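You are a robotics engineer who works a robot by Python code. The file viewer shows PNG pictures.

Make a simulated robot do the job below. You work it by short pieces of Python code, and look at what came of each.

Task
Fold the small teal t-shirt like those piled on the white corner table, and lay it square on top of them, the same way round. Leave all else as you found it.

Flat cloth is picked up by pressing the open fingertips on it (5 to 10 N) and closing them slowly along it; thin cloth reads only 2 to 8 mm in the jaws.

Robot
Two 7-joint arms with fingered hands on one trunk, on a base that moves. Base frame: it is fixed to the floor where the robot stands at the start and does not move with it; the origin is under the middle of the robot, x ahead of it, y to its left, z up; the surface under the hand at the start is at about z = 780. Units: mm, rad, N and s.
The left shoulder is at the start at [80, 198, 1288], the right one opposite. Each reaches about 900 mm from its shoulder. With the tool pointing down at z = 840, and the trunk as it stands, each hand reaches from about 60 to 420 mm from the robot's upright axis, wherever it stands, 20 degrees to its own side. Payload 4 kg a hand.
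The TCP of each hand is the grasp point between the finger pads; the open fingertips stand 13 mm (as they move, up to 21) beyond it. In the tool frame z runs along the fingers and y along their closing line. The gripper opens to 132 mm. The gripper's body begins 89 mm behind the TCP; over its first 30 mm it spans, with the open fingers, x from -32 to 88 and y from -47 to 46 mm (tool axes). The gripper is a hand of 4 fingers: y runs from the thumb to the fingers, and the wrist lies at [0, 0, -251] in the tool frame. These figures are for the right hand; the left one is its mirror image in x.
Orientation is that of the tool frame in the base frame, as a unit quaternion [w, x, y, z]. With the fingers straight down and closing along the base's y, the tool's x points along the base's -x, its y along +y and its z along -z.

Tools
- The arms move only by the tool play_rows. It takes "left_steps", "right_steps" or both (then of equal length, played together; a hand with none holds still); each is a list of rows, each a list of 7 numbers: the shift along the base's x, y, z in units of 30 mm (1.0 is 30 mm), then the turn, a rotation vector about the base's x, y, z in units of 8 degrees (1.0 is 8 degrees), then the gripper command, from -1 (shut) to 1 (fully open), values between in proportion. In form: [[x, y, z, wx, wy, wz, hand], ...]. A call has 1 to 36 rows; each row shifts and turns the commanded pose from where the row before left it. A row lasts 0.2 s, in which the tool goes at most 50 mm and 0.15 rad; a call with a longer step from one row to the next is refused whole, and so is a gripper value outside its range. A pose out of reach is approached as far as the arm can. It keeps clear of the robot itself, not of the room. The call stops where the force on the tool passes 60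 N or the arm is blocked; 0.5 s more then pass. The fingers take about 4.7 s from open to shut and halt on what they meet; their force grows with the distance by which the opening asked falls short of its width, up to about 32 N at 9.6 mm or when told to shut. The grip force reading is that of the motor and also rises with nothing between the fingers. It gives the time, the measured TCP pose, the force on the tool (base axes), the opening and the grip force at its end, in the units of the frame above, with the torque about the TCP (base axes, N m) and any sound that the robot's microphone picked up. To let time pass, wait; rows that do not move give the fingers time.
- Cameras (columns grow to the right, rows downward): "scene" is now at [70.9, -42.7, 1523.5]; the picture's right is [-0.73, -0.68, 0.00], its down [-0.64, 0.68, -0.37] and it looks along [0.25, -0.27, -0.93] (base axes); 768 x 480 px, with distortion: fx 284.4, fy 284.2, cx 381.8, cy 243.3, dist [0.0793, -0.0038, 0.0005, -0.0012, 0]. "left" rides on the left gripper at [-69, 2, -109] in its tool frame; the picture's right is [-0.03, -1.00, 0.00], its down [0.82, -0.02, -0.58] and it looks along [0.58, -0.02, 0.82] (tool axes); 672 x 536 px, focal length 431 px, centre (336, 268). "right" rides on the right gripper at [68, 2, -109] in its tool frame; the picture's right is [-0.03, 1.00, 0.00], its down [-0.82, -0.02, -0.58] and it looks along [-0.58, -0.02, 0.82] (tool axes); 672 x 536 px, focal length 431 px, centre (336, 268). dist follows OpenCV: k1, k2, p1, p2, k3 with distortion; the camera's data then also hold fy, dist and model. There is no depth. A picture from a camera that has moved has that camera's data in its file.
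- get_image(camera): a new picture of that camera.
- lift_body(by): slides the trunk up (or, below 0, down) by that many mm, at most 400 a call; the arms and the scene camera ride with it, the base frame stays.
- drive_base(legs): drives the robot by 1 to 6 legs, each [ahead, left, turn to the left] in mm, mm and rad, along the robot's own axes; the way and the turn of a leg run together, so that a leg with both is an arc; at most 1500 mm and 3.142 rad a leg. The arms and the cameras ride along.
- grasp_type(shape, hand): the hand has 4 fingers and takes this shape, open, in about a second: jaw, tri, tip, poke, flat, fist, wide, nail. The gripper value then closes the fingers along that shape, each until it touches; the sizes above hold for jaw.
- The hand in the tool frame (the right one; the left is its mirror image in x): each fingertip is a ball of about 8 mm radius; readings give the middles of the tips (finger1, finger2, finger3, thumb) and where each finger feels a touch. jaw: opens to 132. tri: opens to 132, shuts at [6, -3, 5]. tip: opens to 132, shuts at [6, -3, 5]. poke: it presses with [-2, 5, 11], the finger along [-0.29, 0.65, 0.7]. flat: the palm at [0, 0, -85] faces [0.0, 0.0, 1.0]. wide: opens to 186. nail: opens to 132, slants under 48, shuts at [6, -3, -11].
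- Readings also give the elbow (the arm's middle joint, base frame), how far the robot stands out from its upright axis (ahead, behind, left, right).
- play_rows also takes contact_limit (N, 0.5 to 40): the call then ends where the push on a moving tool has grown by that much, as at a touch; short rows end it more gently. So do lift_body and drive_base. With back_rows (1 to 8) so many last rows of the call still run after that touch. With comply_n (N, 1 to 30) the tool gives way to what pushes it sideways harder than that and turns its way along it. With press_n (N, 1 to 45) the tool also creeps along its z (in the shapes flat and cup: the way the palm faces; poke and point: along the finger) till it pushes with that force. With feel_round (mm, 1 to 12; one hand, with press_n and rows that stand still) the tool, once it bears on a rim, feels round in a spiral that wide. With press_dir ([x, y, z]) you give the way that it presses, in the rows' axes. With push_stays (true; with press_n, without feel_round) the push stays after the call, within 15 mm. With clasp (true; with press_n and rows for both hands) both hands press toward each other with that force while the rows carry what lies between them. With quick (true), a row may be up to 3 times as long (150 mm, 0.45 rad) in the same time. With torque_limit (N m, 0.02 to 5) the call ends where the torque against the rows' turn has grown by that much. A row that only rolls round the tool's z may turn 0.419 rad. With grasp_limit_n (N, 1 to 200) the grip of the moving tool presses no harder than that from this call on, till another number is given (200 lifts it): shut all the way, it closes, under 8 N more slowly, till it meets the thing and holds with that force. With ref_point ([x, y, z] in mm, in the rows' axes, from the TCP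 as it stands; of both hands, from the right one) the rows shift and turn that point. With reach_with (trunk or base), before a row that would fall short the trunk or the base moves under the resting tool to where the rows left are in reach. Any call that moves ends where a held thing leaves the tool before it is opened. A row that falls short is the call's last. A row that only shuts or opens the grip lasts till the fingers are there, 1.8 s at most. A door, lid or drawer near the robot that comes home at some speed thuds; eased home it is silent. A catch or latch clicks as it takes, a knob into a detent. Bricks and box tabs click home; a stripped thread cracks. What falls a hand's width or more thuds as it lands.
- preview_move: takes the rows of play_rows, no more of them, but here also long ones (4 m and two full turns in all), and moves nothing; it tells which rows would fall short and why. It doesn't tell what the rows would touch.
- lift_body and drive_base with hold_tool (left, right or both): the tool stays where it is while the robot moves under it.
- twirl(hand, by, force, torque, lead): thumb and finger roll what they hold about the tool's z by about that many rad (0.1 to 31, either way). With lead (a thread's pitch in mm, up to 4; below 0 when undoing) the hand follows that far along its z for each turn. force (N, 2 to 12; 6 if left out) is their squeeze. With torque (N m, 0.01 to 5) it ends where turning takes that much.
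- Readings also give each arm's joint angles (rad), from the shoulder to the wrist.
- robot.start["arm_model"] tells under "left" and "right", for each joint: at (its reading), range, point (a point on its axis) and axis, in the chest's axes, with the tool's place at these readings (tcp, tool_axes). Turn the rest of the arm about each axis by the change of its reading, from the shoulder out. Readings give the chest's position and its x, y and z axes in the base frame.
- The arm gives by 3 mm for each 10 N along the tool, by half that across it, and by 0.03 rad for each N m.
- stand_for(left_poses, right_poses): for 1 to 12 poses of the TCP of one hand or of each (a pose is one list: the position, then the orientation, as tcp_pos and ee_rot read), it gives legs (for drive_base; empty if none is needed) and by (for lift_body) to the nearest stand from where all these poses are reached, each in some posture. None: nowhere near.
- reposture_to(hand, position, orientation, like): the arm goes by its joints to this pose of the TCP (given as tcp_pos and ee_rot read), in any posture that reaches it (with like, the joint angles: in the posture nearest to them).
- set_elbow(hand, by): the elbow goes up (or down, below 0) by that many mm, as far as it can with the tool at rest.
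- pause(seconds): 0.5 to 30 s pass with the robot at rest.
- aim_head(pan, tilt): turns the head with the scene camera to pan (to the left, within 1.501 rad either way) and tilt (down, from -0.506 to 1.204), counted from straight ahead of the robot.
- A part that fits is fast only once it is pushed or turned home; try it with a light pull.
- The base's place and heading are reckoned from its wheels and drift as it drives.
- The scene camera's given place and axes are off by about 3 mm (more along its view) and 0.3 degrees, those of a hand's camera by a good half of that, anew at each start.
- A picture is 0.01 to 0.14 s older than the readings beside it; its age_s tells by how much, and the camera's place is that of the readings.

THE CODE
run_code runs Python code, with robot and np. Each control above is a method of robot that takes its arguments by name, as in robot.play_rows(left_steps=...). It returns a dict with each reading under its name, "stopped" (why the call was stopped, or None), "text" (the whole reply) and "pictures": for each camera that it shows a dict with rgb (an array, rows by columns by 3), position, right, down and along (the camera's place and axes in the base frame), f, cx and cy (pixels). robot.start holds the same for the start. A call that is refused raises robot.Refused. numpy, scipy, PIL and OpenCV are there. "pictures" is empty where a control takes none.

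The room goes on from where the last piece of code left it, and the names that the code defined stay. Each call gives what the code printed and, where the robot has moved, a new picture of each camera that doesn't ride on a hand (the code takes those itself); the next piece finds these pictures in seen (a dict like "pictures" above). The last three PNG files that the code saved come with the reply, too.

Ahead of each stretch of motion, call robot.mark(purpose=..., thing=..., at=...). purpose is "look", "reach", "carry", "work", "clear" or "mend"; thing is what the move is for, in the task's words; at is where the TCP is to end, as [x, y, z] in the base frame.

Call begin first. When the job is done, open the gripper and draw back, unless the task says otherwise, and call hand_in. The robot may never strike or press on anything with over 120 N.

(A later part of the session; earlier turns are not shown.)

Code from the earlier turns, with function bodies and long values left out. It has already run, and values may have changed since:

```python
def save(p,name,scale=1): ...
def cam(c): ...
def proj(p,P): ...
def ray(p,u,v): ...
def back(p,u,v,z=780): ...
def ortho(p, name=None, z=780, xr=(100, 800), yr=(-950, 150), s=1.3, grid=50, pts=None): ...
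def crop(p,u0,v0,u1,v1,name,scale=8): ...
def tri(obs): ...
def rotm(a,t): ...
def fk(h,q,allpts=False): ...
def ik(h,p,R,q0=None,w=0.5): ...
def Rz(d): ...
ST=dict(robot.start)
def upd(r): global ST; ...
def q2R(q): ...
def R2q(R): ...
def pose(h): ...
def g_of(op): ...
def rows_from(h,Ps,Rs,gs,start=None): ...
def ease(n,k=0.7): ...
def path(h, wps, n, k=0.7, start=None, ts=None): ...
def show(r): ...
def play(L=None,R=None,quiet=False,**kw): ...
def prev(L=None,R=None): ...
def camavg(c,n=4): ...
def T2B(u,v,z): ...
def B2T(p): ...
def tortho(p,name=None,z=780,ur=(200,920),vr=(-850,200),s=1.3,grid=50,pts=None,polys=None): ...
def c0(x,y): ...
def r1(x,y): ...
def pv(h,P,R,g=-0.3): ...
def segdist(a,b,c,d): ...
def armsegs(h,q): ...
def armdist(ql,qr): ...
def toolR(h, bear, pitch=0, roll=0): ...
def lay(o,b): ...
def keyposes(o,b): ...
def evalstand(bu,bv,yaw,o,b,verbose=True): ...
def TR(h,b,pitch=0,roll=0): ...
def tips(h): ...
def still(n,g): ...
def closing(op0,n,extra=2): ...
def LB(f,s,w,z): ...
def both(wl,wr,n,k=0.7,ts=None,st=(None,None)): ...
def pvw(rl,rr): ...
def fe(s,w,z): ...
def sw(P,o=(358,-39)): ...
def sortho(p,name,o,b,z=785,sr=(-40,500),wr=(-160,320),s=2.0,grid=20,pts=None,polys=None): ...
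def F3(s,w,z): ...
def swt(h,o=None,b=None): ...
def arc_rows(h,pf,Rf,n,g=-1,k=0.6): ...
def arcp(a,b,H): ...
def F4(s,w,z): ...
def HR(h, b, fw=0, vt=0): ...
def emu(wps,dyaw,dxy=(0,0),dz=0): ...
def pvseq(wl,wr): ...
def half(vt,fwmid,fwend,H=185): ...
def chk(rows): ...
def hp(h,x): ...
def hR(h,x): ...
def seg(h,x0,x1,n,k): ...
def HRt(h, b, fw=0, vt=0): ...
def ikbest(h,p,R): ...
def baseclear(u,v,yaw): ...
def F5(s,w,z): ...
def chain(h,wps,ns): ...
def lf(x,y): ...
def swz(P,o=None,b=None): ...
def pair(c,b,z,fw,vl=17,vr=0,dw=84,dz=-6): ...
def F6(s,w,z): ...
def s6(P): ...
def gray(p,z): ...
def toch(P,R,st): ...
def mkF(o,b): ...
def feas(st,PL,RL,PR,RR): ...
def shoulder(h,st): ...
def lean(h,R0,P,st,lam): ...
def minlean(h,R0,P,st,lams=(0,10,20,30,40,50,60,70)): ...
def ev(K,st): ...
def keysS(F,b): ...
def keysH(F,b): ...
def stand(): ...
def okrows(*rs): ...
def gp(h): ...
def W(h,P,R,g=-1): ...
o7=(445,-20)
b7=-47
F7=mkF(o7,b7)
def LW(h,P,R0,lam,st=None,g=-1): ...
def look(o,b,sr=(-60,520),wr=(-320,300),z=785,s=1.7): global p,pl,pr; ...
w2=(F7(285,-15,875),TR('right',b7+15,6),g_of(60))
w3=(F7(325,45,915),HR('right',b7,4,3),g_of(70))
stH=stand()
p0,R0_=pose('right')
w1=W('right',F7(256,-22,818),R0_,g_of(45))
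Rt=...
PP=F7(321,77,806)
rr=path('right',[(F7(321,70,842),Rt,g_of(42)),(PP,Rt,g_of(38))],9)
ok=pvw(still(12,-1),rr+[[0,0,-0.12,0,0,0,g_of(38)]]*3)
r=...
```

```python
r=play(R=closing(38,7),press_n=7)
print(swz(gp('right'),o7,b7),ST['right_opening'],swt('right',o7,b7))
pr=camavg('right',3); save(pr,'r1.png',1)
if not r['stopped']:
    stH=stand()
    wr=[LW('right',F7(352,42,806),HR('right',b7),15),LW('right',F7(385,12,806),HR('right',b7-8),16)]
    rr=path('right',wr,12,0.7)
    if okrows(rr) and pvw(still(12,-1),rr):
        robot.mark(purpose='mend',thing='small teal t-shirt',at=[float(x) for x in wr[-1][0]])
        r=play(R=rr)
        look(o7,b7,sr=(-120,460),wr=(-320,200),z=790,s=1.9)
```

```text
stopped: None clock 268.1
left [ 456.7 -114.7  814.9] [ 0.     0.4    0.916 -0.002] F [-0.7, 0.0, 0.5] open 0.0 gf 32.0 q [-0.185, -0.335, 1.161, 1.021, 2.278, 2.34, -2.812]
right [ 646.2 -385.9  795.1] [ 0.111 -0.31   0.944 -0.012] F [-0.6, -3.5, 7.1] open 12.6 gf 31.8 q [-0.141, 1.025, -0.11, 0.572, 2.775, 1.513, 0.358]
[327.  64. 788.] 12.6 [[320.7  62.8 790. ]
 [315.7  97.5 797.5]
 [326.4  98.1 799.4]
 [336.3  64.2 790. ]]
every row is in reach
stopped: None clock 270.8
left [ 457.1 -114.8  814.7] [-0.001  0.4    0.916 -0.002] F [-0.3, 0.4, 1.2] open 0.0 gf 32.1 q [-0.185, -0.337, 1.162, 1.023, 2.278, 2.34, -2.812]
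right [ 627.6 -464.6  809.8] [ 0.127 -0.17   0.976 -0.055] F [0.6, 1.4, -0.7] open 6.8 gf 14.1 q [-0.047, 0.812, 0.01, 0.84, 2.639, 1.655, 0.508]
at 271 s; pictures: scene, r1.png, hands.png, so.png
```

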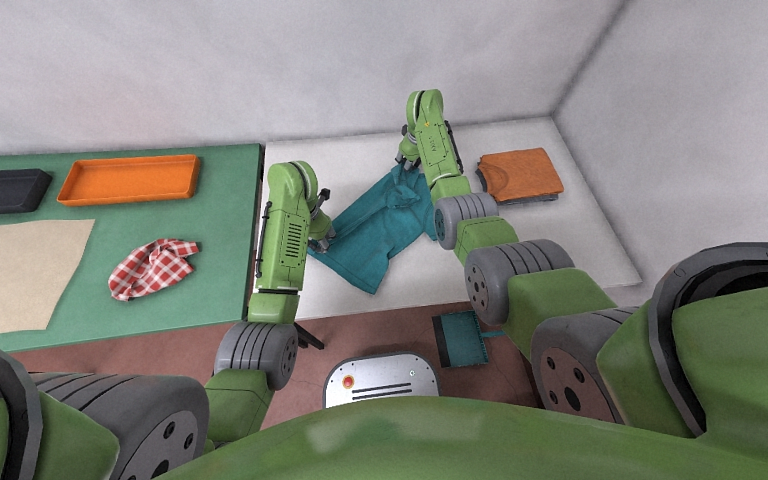

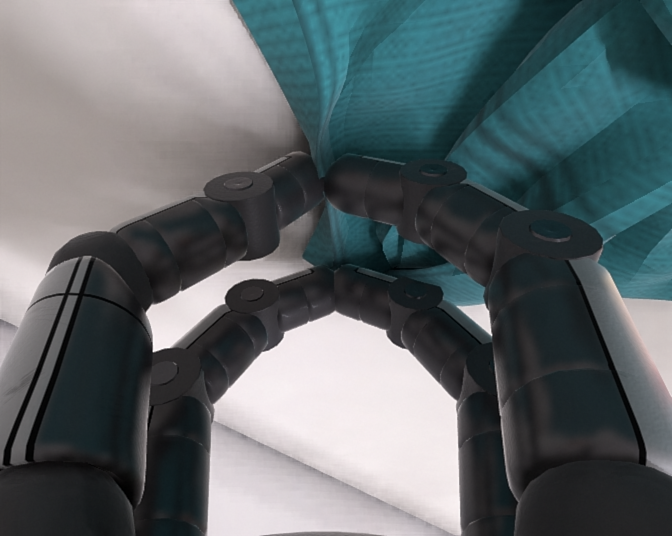

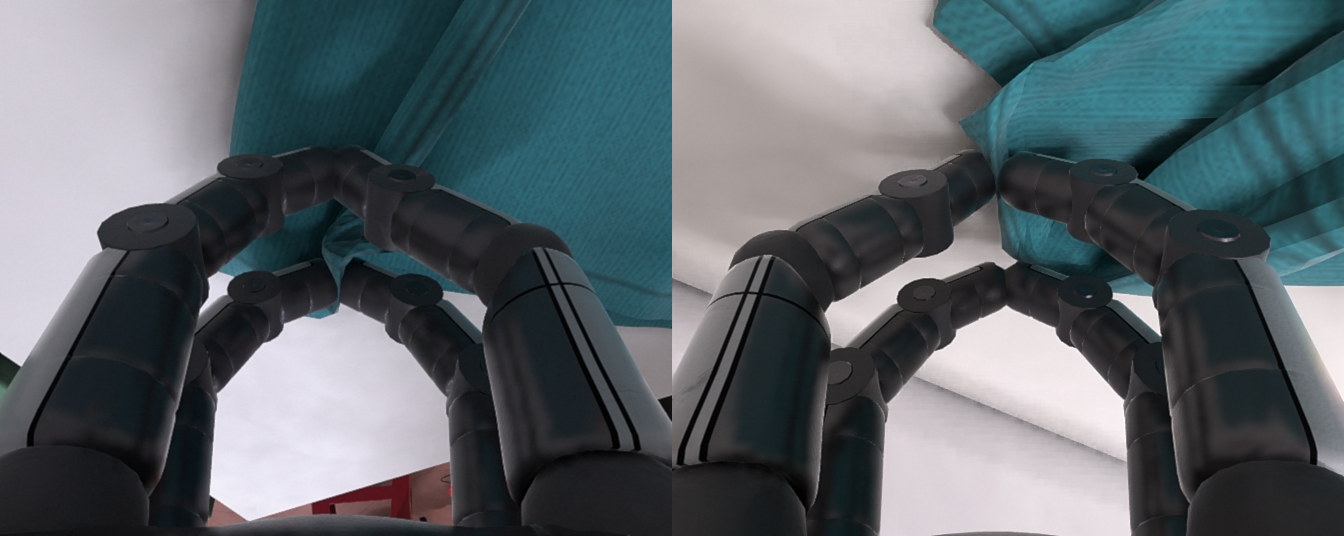

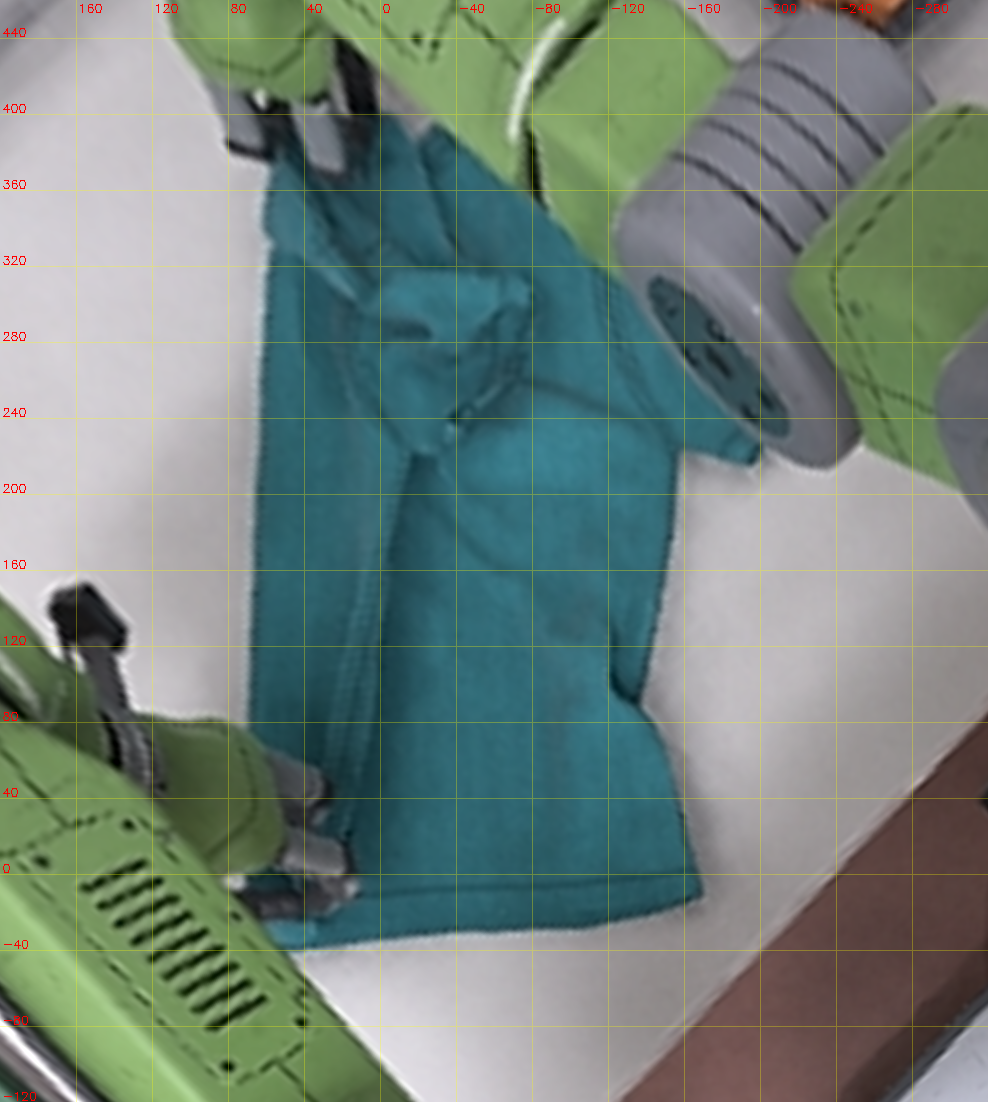

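```python
pL,RL=pose('left'); pR,RR=pose('right')
wl=[W('left',F7(-22,16,803),RL,g_of(44)),W('left',F7(-18,-20,850),TR('left',b7-167),g_of(50)),(F7(0,-155,885),TR('left',b7-170),g_of(60))]
wr=[W('right',F7(392,8,812),RR,g_of(44)),(F7(385,-15,880),TR('right',b7+70,8,8),g_of(50)),(F7(285,-215,905),TR('right',b7-22,0,0),g_of(60))]
rl,rr=both(wl,wr,26,0.25,ts=[0,0.2,0.42,1.])
print(chk(rl),chk(rr))
e,qs,d=feas(stand(),wl[-1][0],wl[-1][1],wr[-1][0],wr[-1][1]); print(e,d,np.round(qs,2))
if okrows(rl,rr) and pvw(rl,rr):
    robot.mark(purpose='reach',thing='small teal t-shirt',at=[float(x) for x in wr[-1][0]])
    r=play(rl,rr)
    look(o7,b7,sr=(-120,460),wr=(-320,200),z=790,s=1.9)
```

```text
(np.float64(14.3), np.float64(0.007)) (np.float64(17.5), np.float64(0.123))
[np.float64(0.0019082555764069217), np.float64(0.0012157794019463065)] 222.07720416909032 [[-0.7  -0.78  1.63  1.08  2.15  2.51 -2.52]
 [ 0.17 -0.25  1.28  1.02  1.87  2.83  1.35]]
every row is in reach
stopped: None clock 277.0
left [ 286.4 -208.4  885.1] [-0.001  0.44   0.898  0.   ] F [-0.5, 0.6, -0.3] open 59.2 gf 0.1 q [-0.696, -0.757, 1.553, 1.168, 2.094, 2.576, -2.566]
right [ 366.  -489.3  905.7] [ 0.003  0.672  0.74  -0.002] F [0.4, 0.0, 0.9] open 59.5 gf 0.1 q [0.154, -0.25, 1.246, 1.073, 1.82, 2.88, 1.309]
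at 277 s; pictures: scene, hands.png, so.png
```

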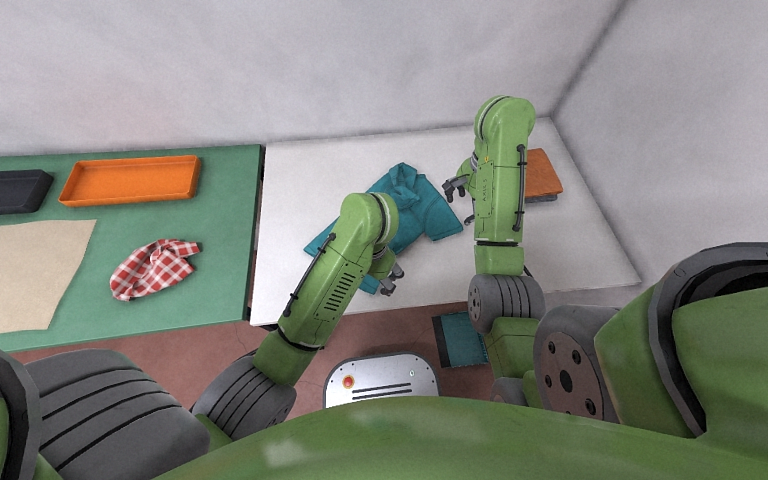

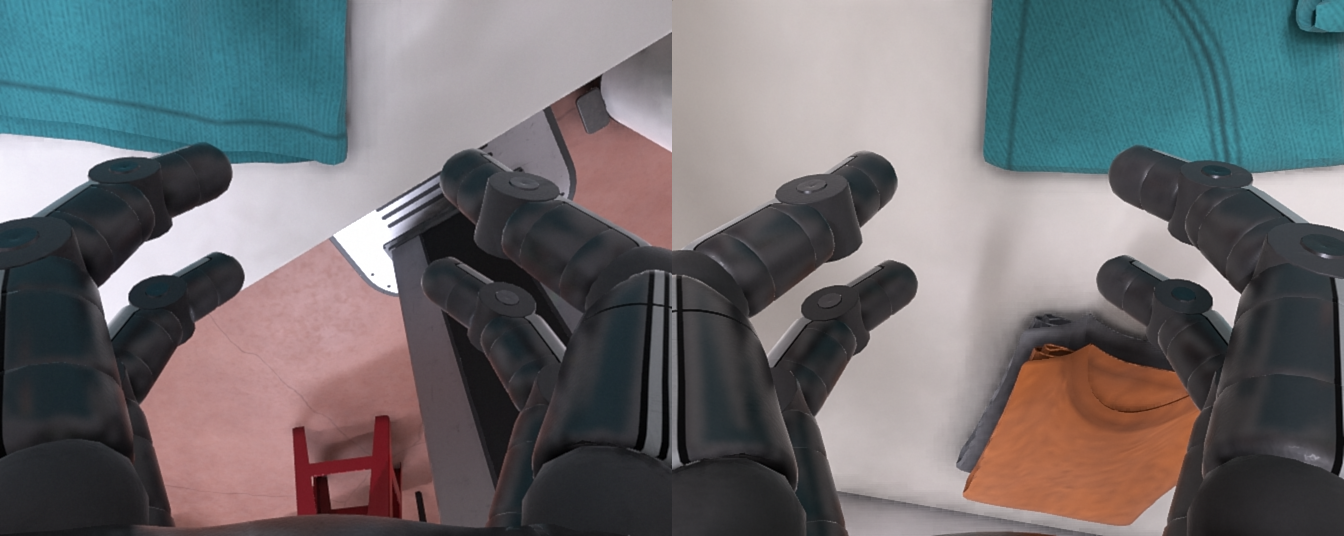

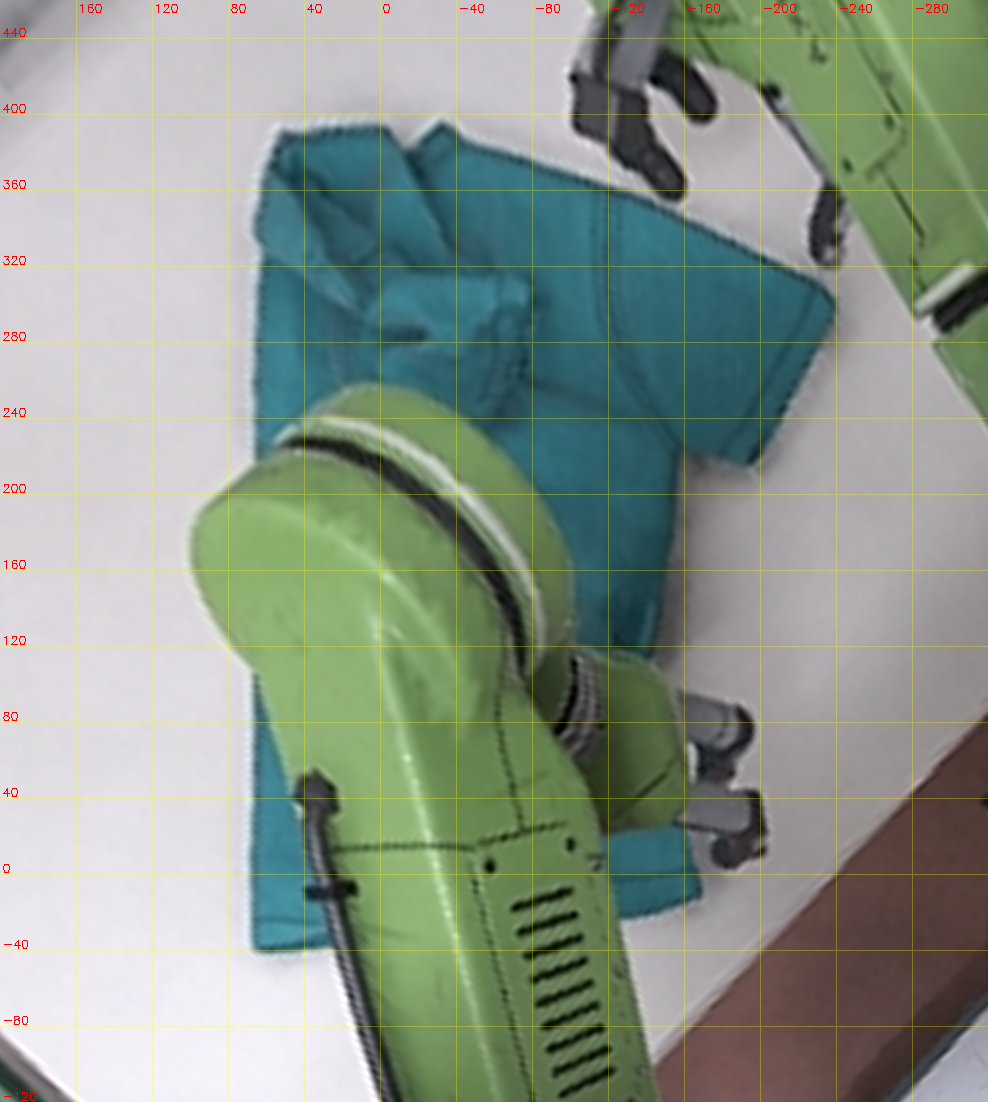

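```python
p=camavg('scene',16); crop(p,355,150,475,250,'c1.png',9)
pr=camavg('right',4); pl=camavg('left',4)
for nm,pp,px in [('tip',pr,(313,161)),('cuff',pr,(320,2)),('corner',pl,(346,162)),('seam',pl,(348,2)),('hem',pl,(2,134))]:
    print(nm,swz(back(pp,*px,785),o7,b7))
save(pr,'r.png',2)
```

```text
tip [ 301. -235.  785.]
cuff [ 234. -200.  785.]
corner [ -13. -162.  785.]
seam [  54. -148.  785.]
hem [-33.   5. 785.]
at 277 s; pictures: c1.png, r.png
```

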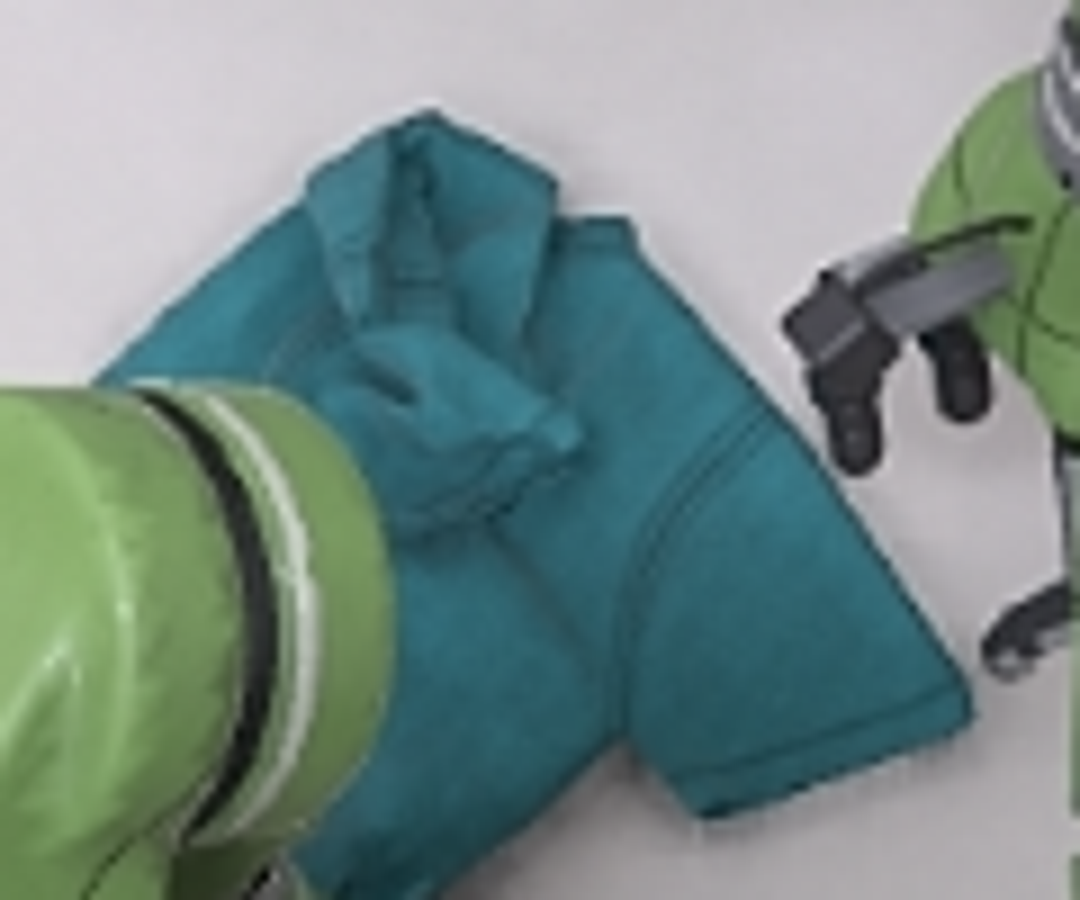

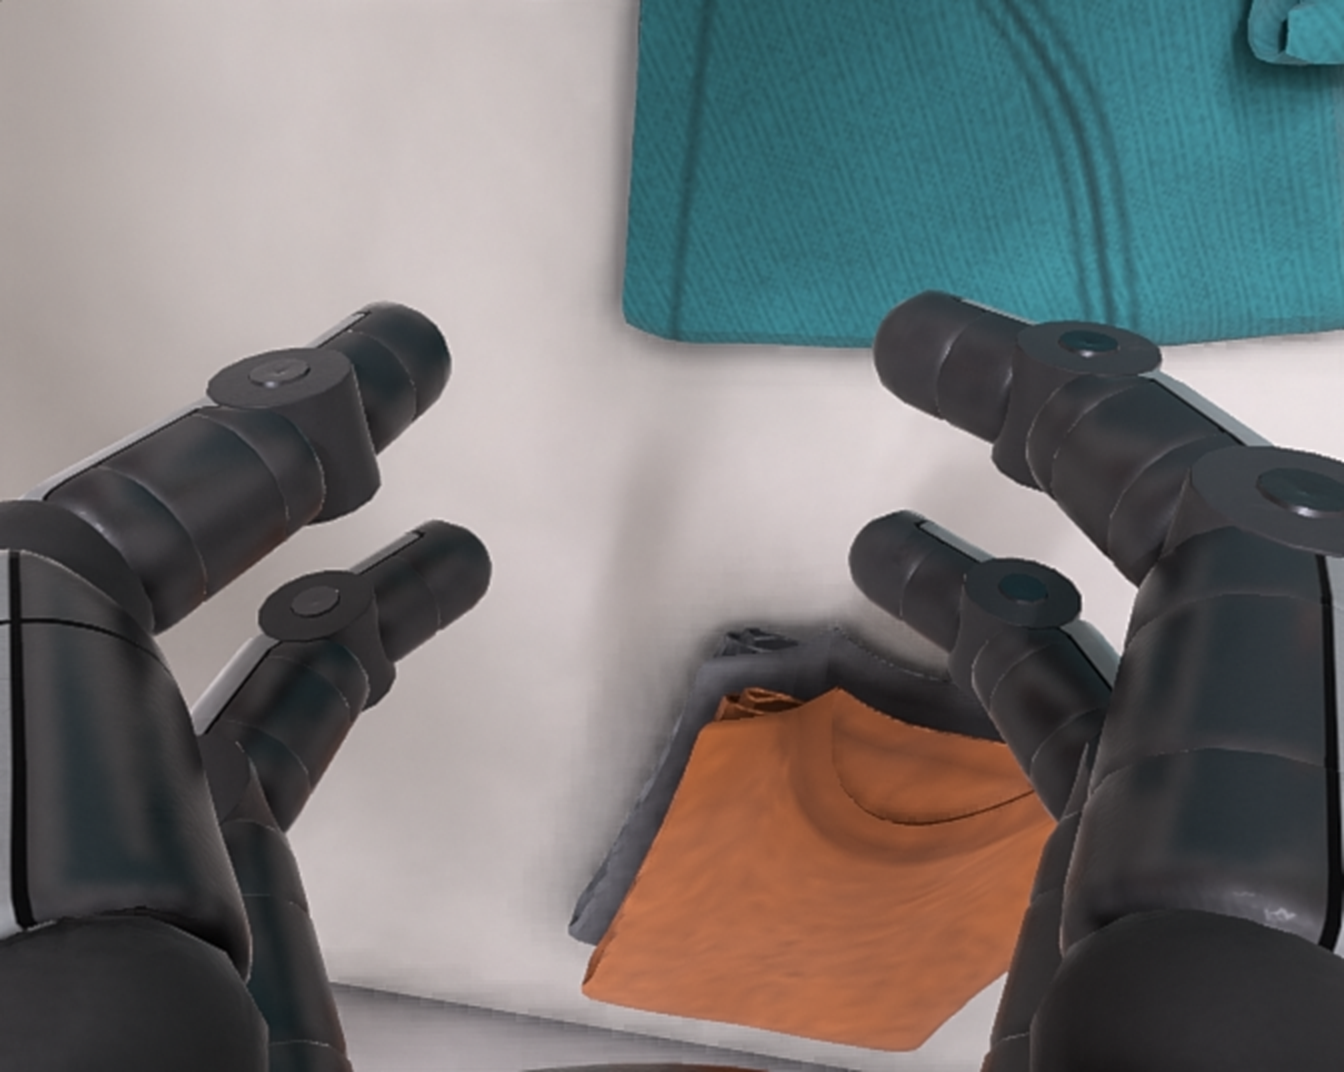

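```python
RtL=TR('left',b7-168)
wl=[(F7(13,-152,835),RtL,g_of(42)),(F7(15,-151,803),RtL,g_of(36))]
wr=[(F7(298,-140,915),TR('right',b7+25,2,2),g_of(70)),(F7(310,-50,905),HR('right',b7-15,2,4),g_of(80))]
rl,rr=both(wl,wr,17,0.5,ts=[0,0.5,1.])
print(chk(rl),chk(rr))
if okrows(rl,rr) and pvw(rl,rr):
    robot.mark(purpose='reach',thing='small teal t-shirt',at=[float(x) for x in wl[-1][0]])
    r=play(rl,rr)
    pr=camavg('right',5); save(pr,'r.png',2)
    sortho(pr,'o1.png',o7,b7,z=800,sr=(180,440),wr=(-140,100),s=3.6)
    pl=camavg('left',3); save(pl,'l.png',1)
```

```text
(np.float64(7.0), np.float64(0.005)) (np.float64(12.8), np.float64(0.131))
every row is in reach
stopped: None clock 281.9
left [ 297.5 -221.   803. ] [-0.001  0.427  0.904  0.   ] F [-0.8, -1.2, 1.2] open 36.4 gf 0.1 q [-0.691, -0.574, 1.21, 1.192, 2.297, 2.306, -2.34]
right [ 523.7 -434.2  904.8] [ 0.033 -0.112  0.993 -0.013] F [-1.9, 0.2, -0.9] open 78.2 gf 0.0 q [-0.059, 0.309, 0.923, 0.689, 2.265, 2.346, 0.267]
at 282 s; pictures: scene, r.png, o1.png, l.png
```

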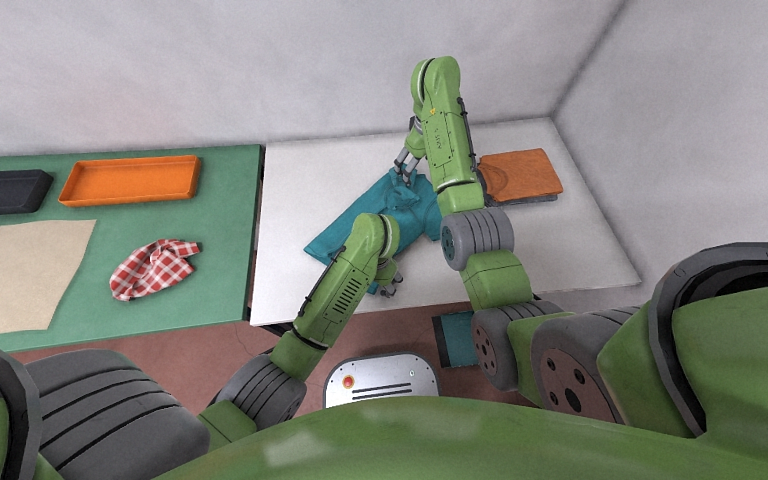

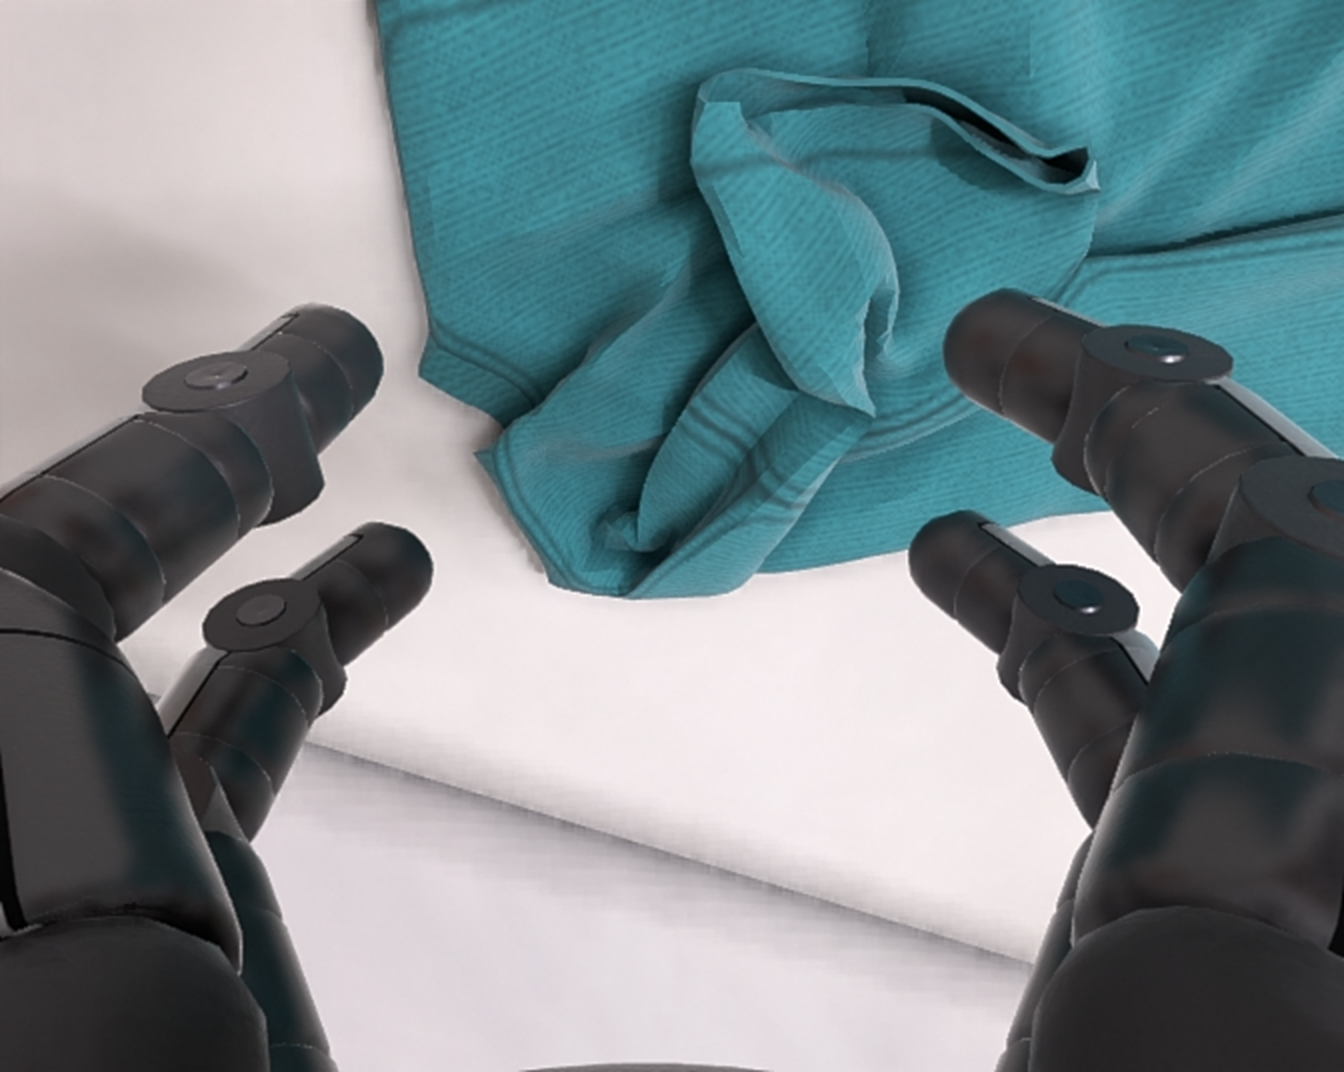

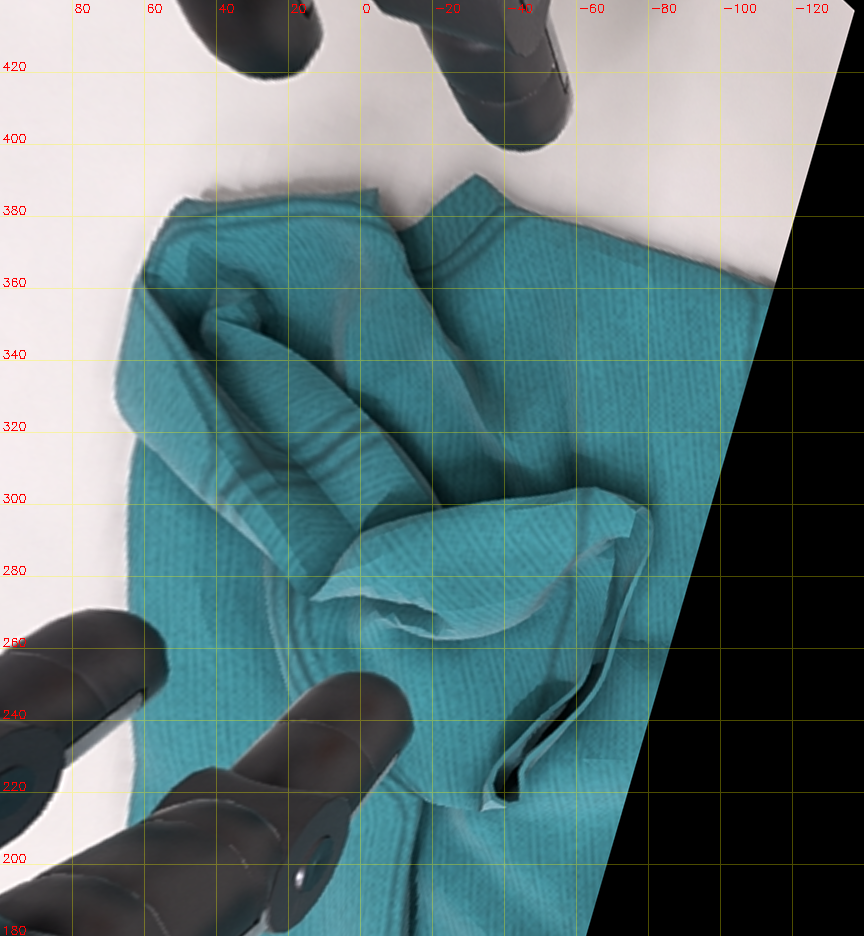

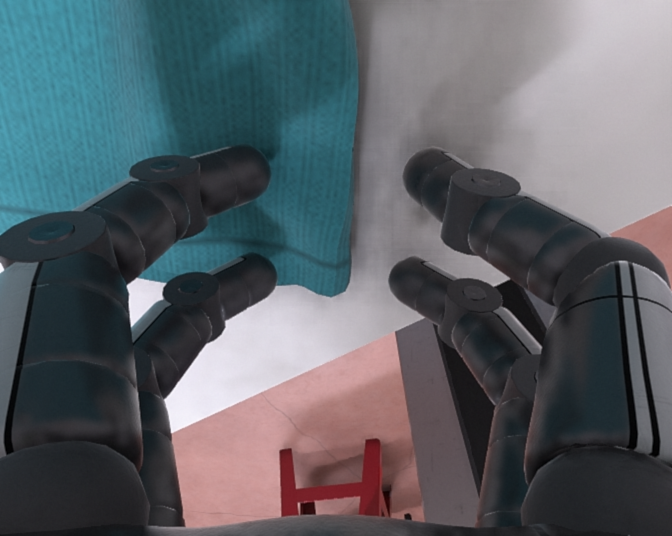

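```python
S9=p; R10=pr
for nm,a,b_ in [('corner',(395.0,186.3),(437,207)),('tipfold',(419.5,198.0),(353,42)),('undercorner',(399.5,209.5),(549,93))]:
    X=tri([(S9,*a),(R10,*b_)]); X=X[0] if isinstance(X,tuple) else X; print(nm,swz(X,o7,b7))
p=camavg('scene',12); crop(p,355,150,475,250,'c1.png',9)
crop(pr,290,20,570,310,'c2.png',4)
```

```text
corner [275.  -6. 826.]
tipfold [297. -83. 810.]
undercorner [223. -56. 821.]
at 282 s; pictures: c1.png, c2.png
```

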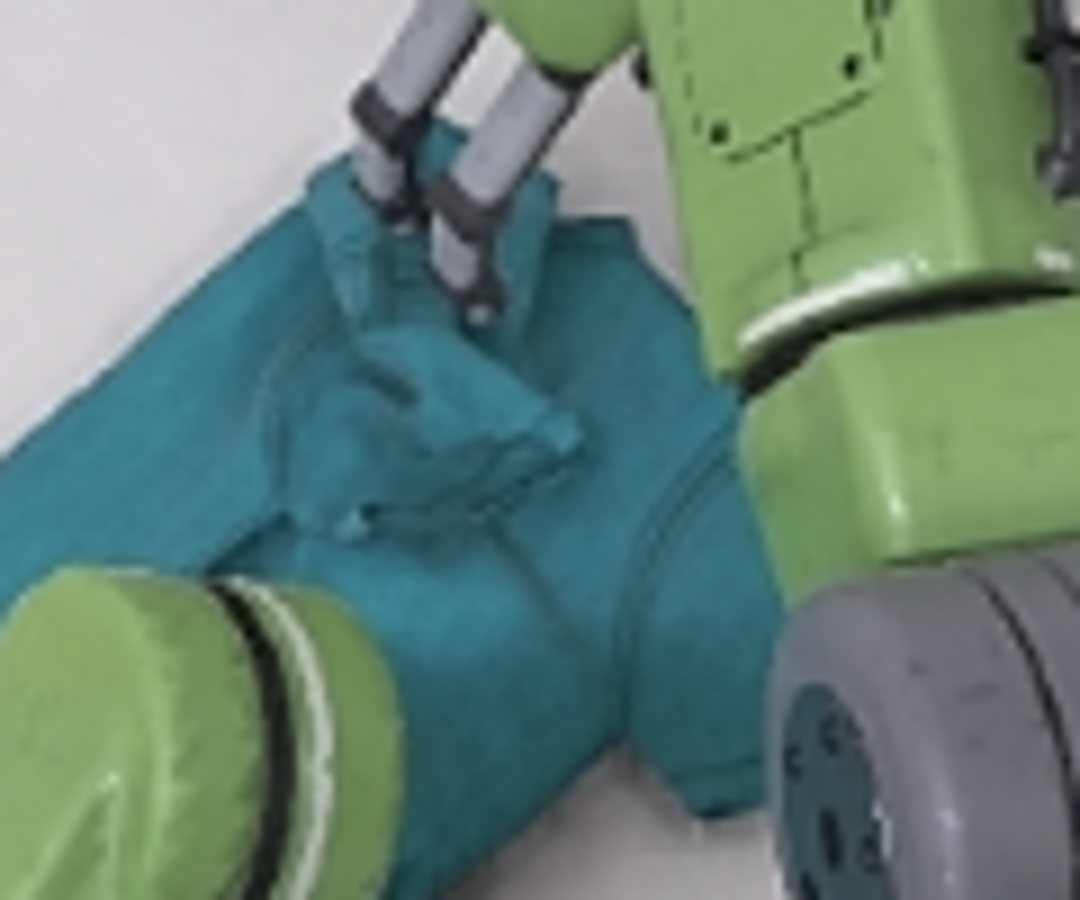

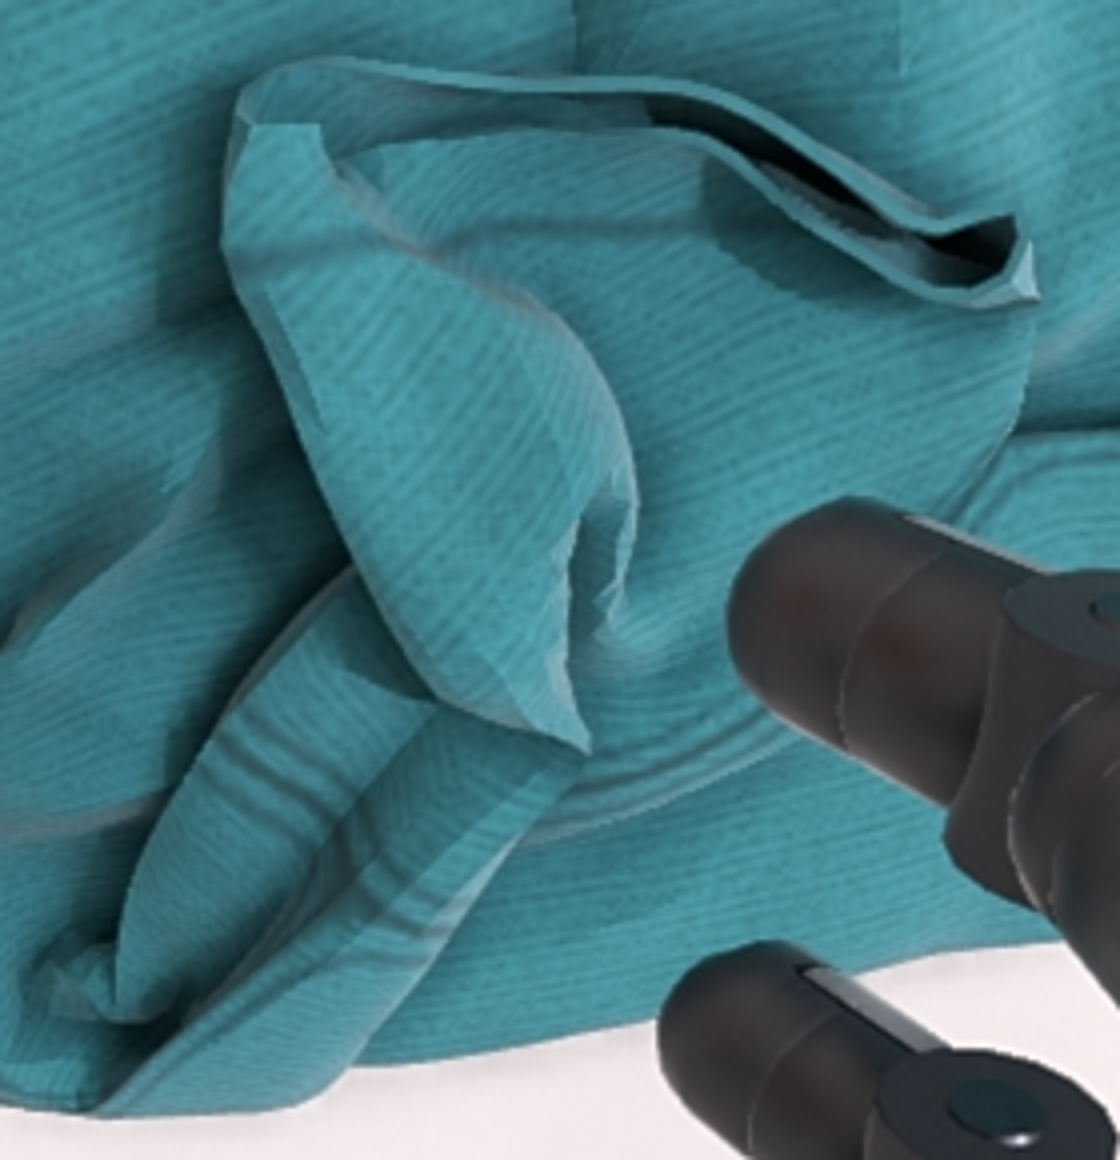

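```python
robot.mark(purpose='reach',thing='small teal t-shirt',at=[float(x) for x in F7(15,-151,796)])
r=play(L=still(7,g_of(36)),press_n=8)
if not r['stopped']: r=play(L=closing(36,7),press_n=8)
print(swt('left',o7,b7),ST['left_opening'])
pl=camavg('left',3); save(pl,'l.png',1)
Rk=HR('right',b7-3,15,4)
wr=[(F7(290,-14,860),Rk,g_of(80)),(F7(293,-10,831),Rk,g_of(80)),(F7(330,-7,829),Rk,g_of(80)),(F7(412,0,826),Rk,g_of(80))]
rr=path('right',wr,24,0.3,ts=[0,0.25,0.4,0.58,1.])
print(chk(rr),pvw(still(24,-1),rr))
```

```text
stopped: None clock 283.4
left [ 298.2 -221.6  795.4] [0.002 0.426 0.905 0.001] F [0.7, 0.7, 8.6] open 36.7 gf 0.0 q [-0.693, -0.559, 1.182, 1.189, 2.311, 2.278, -2.318]
right [ 523.5 -433.8  905. ] [ 0.033 -0.112  0.993 -0.013] F [-1.7, 0.3, -0.7] open 78.2 gf 0.1 q [-0.059, 0.311, 0.922, 0.689, 2.265, 2.344, 0.269]
stopped: None clock 286.6
left [ 298.  -222.   793.7] [ 0.002  0.427  0.904 -0.001] F [-0.3, -0.4, 8.4] open 8.5 gf 31.4 q [-0.691, -0.56, 1.175, 1.194, 2.321, 2.267, -2.314]
right [ 523.5 -434.   904.9] [ 0.033 -0.112  0.993 -0.013] F [0.1, 0.1, 0.6] open 78.2 gf 0.1 q [-0.059, 0.311, 0.923, 0.689, 2.265, 2.346, 0.267]
[[  33.9 -141.5  792.3]
 [  -1.9 -146.2  790.5]
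 [   1.  -161.7  790.2]
 [  37.9 -155.1  790.7]] 8.5
every row is in reach
(np.float64(12.7), np.float64(0.052)) True
at 287 s; pictures: scene, l.png
```

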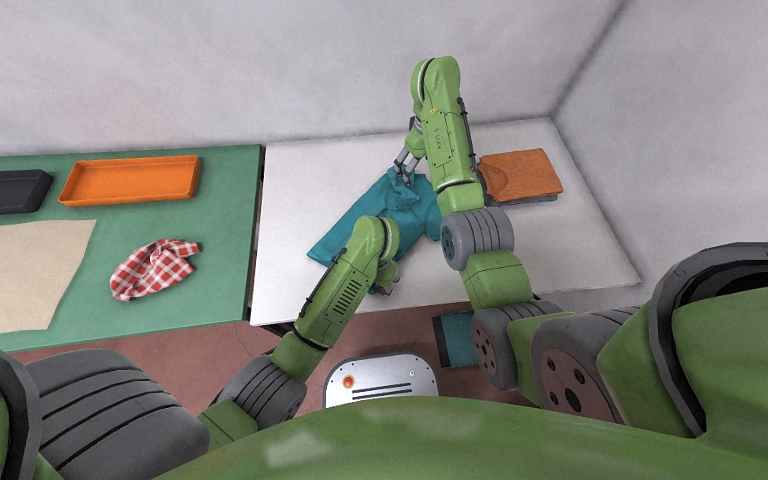

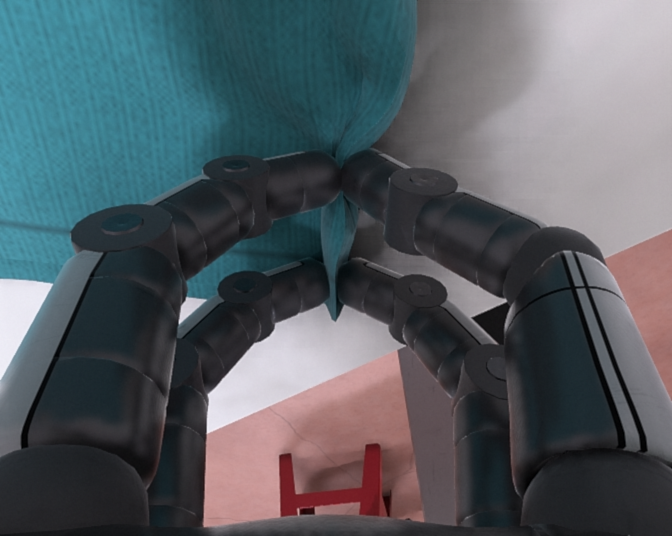

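```python
robot.mark(purpose='mend',thing='small teal t-shirt',at=[float(x) for x in wr[-1][0]])
r=play(R=rr)
print(swt('right',o7,b7))
pr=camavg('right',4); save(pr,'r.png',2)
p=camavg('scene',10); sortho(p,'so.png',o7,b7,z=795,sr=(-100,460),wr=(-300,140),s=2.0,grid=40)
```

```text
stopped: None clock 292.3
left [ 298.3 -221.9  793.6] [ 0.     0.427  0.904 -0.001] F [-1.5, -0.4, 8.0] open 8.5 gf 31.7 q [-0.689, -0.56, 1.175, 1.194, 2.321, 2.269, -2.316]
right [ 615.3 -501.   824.7] [ 0.065 -0.216  0.967 -0.12 ] F [0.7, 1.2, 0.0] open 78.5 gf 0.0 q [-0.049, 0.768, 0.326, 0.485, 2.489, 1.625, 0.445]
[[365.8 -14.7 806.2]
 [367.9  21.1 809.5]
 [459.4  16.1 833.2]
 [458.5 -20.7 830.8]]
at 294 s; pictures: scene, r.png, so.png
```

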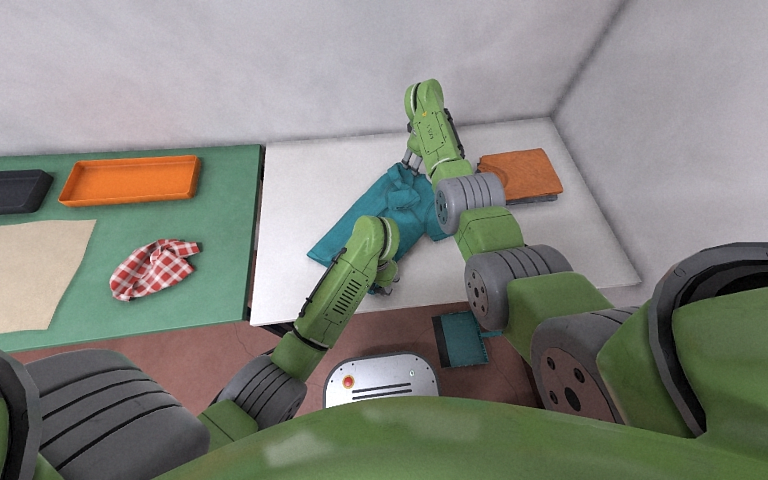

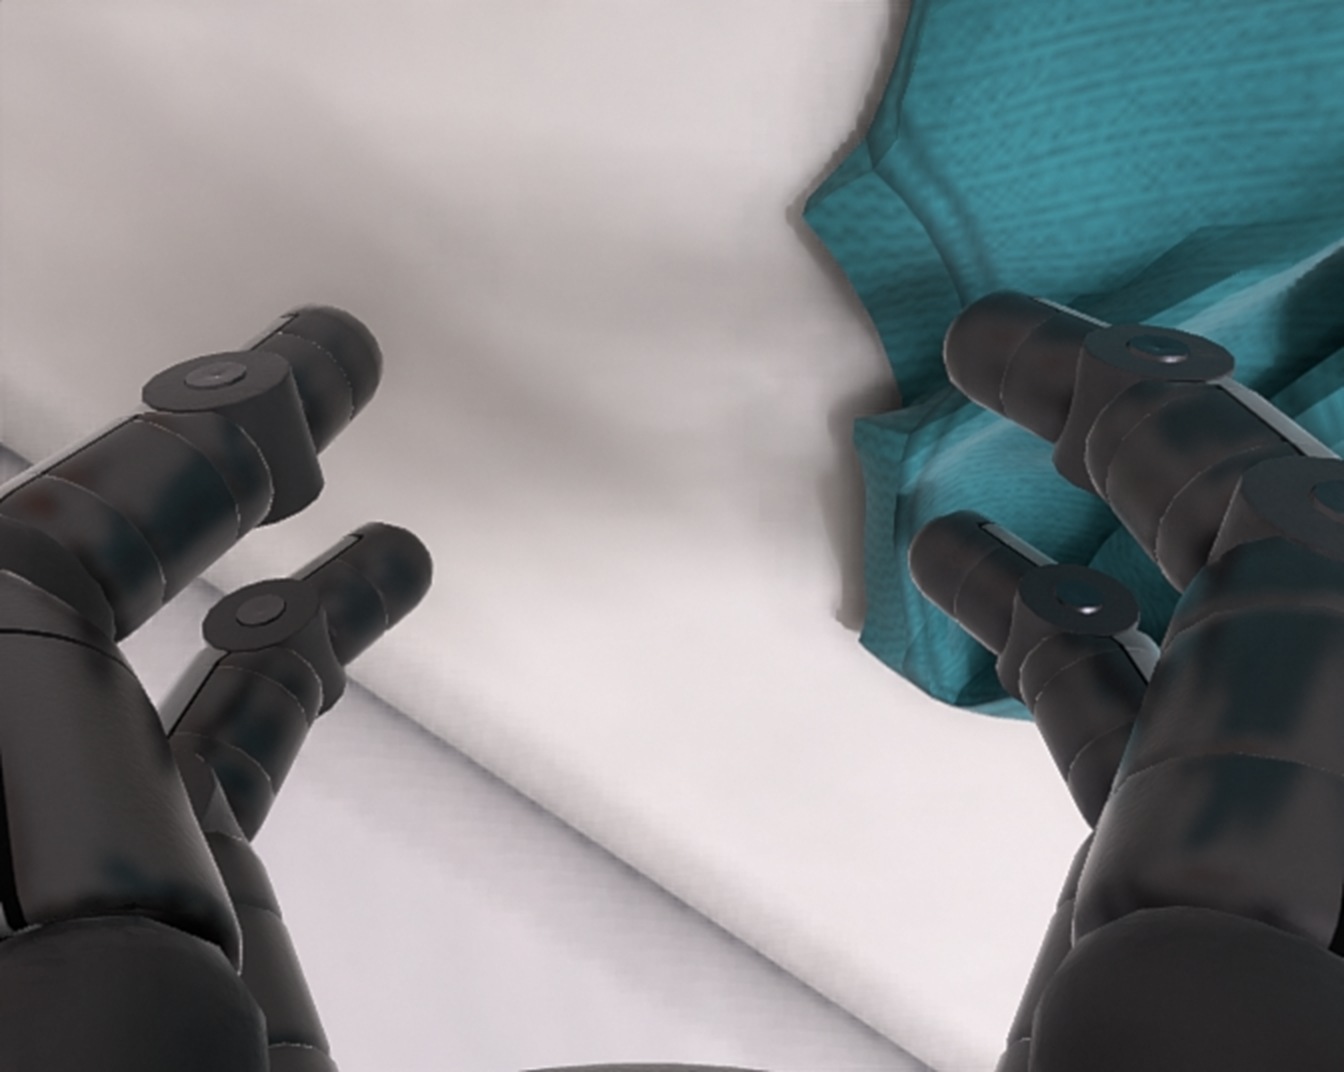

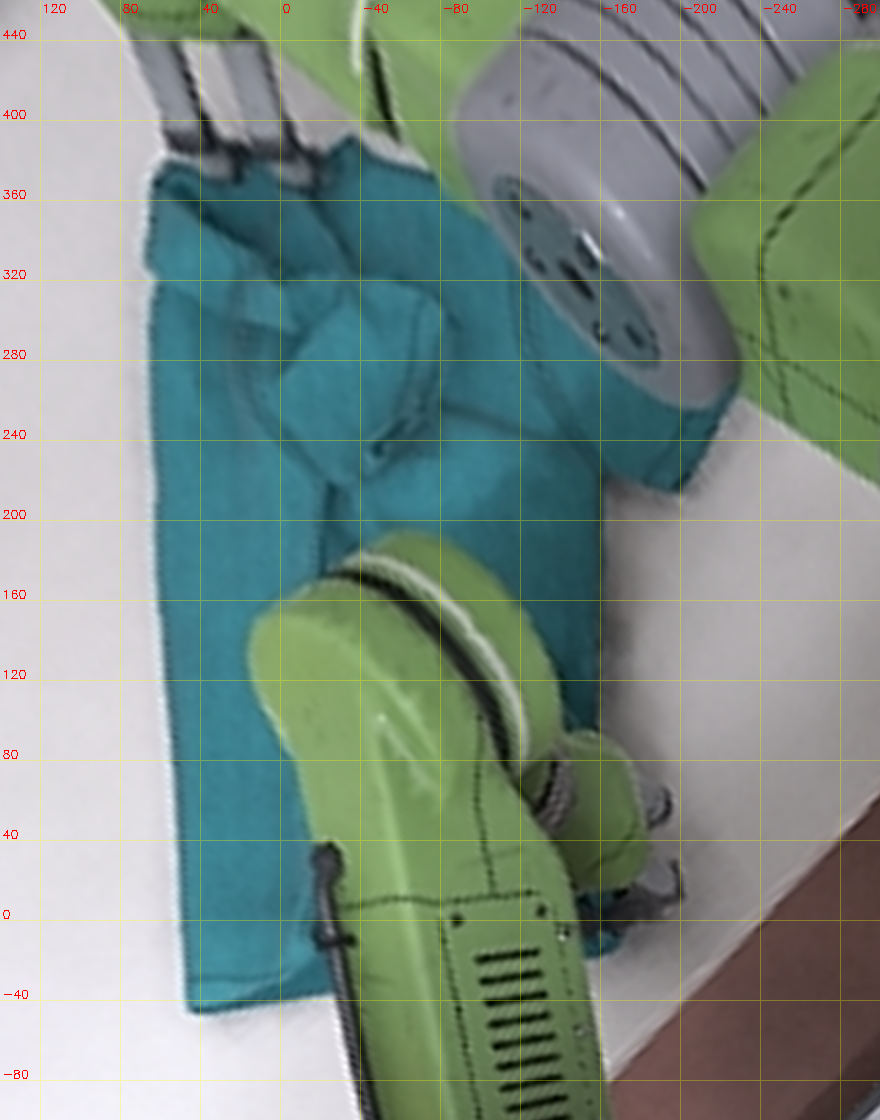

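```python
RtR=TR('right',b7-26)
wr=[(F7(400,-25,870),HR('right',b7-12,12,4),g_of(70)),(F7(315,-180,885),TR('right',b7+5,2,0),g_of(50)),(F7(271,-217,835),RtR,g_of(38)),(F7(269,-217,803),RtR,g_of(36))]
rr=path('right',wr,26,0.35,ts=[0,0.14,0.62,0.88,1.])
print(chk(rr))
if okrows(rr) and pvw(still(26,-1),rr):
    robot.mark(purpose='reach',thing='small teal t-shirt',at=[float(x) for x in wr[-1][0]])
    r=play(R=rr)
    pr=camavg('right',3); save(pr,'r.png',1)
    p=camavg('scene',10); sortho(p,'so.png',o7,b7,z=795,sr=(-100,460),wr=(-300,140),s=2.0,grid=40); crop(p,355,150,475,250,'c1.png',9)
```

```text
(np.float64(19.3), np.float64(0.124))
every row is in reach
stopped: None clock 301.9
left [ 298.1 -221.8  793.6] [ 0.     0.427  0.904 -0.001] F [-0.8, -0.6, 7.7] open 8.5 gf 31.8 q [-0.688, -0.543, 1.141, 1.213, 2.316, 2.276, -2.323]
right [ 356.3 -476.6  804.2] [-0.001  0.697  0.717  0.001] F [-0.7, -0.1, 1.4] open 35.4 gf 0.1 q [0.138, -0.166, 0.74, 1.356, 2.155, 2.503, 1.721]
at 303 s; pictures: scene, r.png, so.png, c1.png
```

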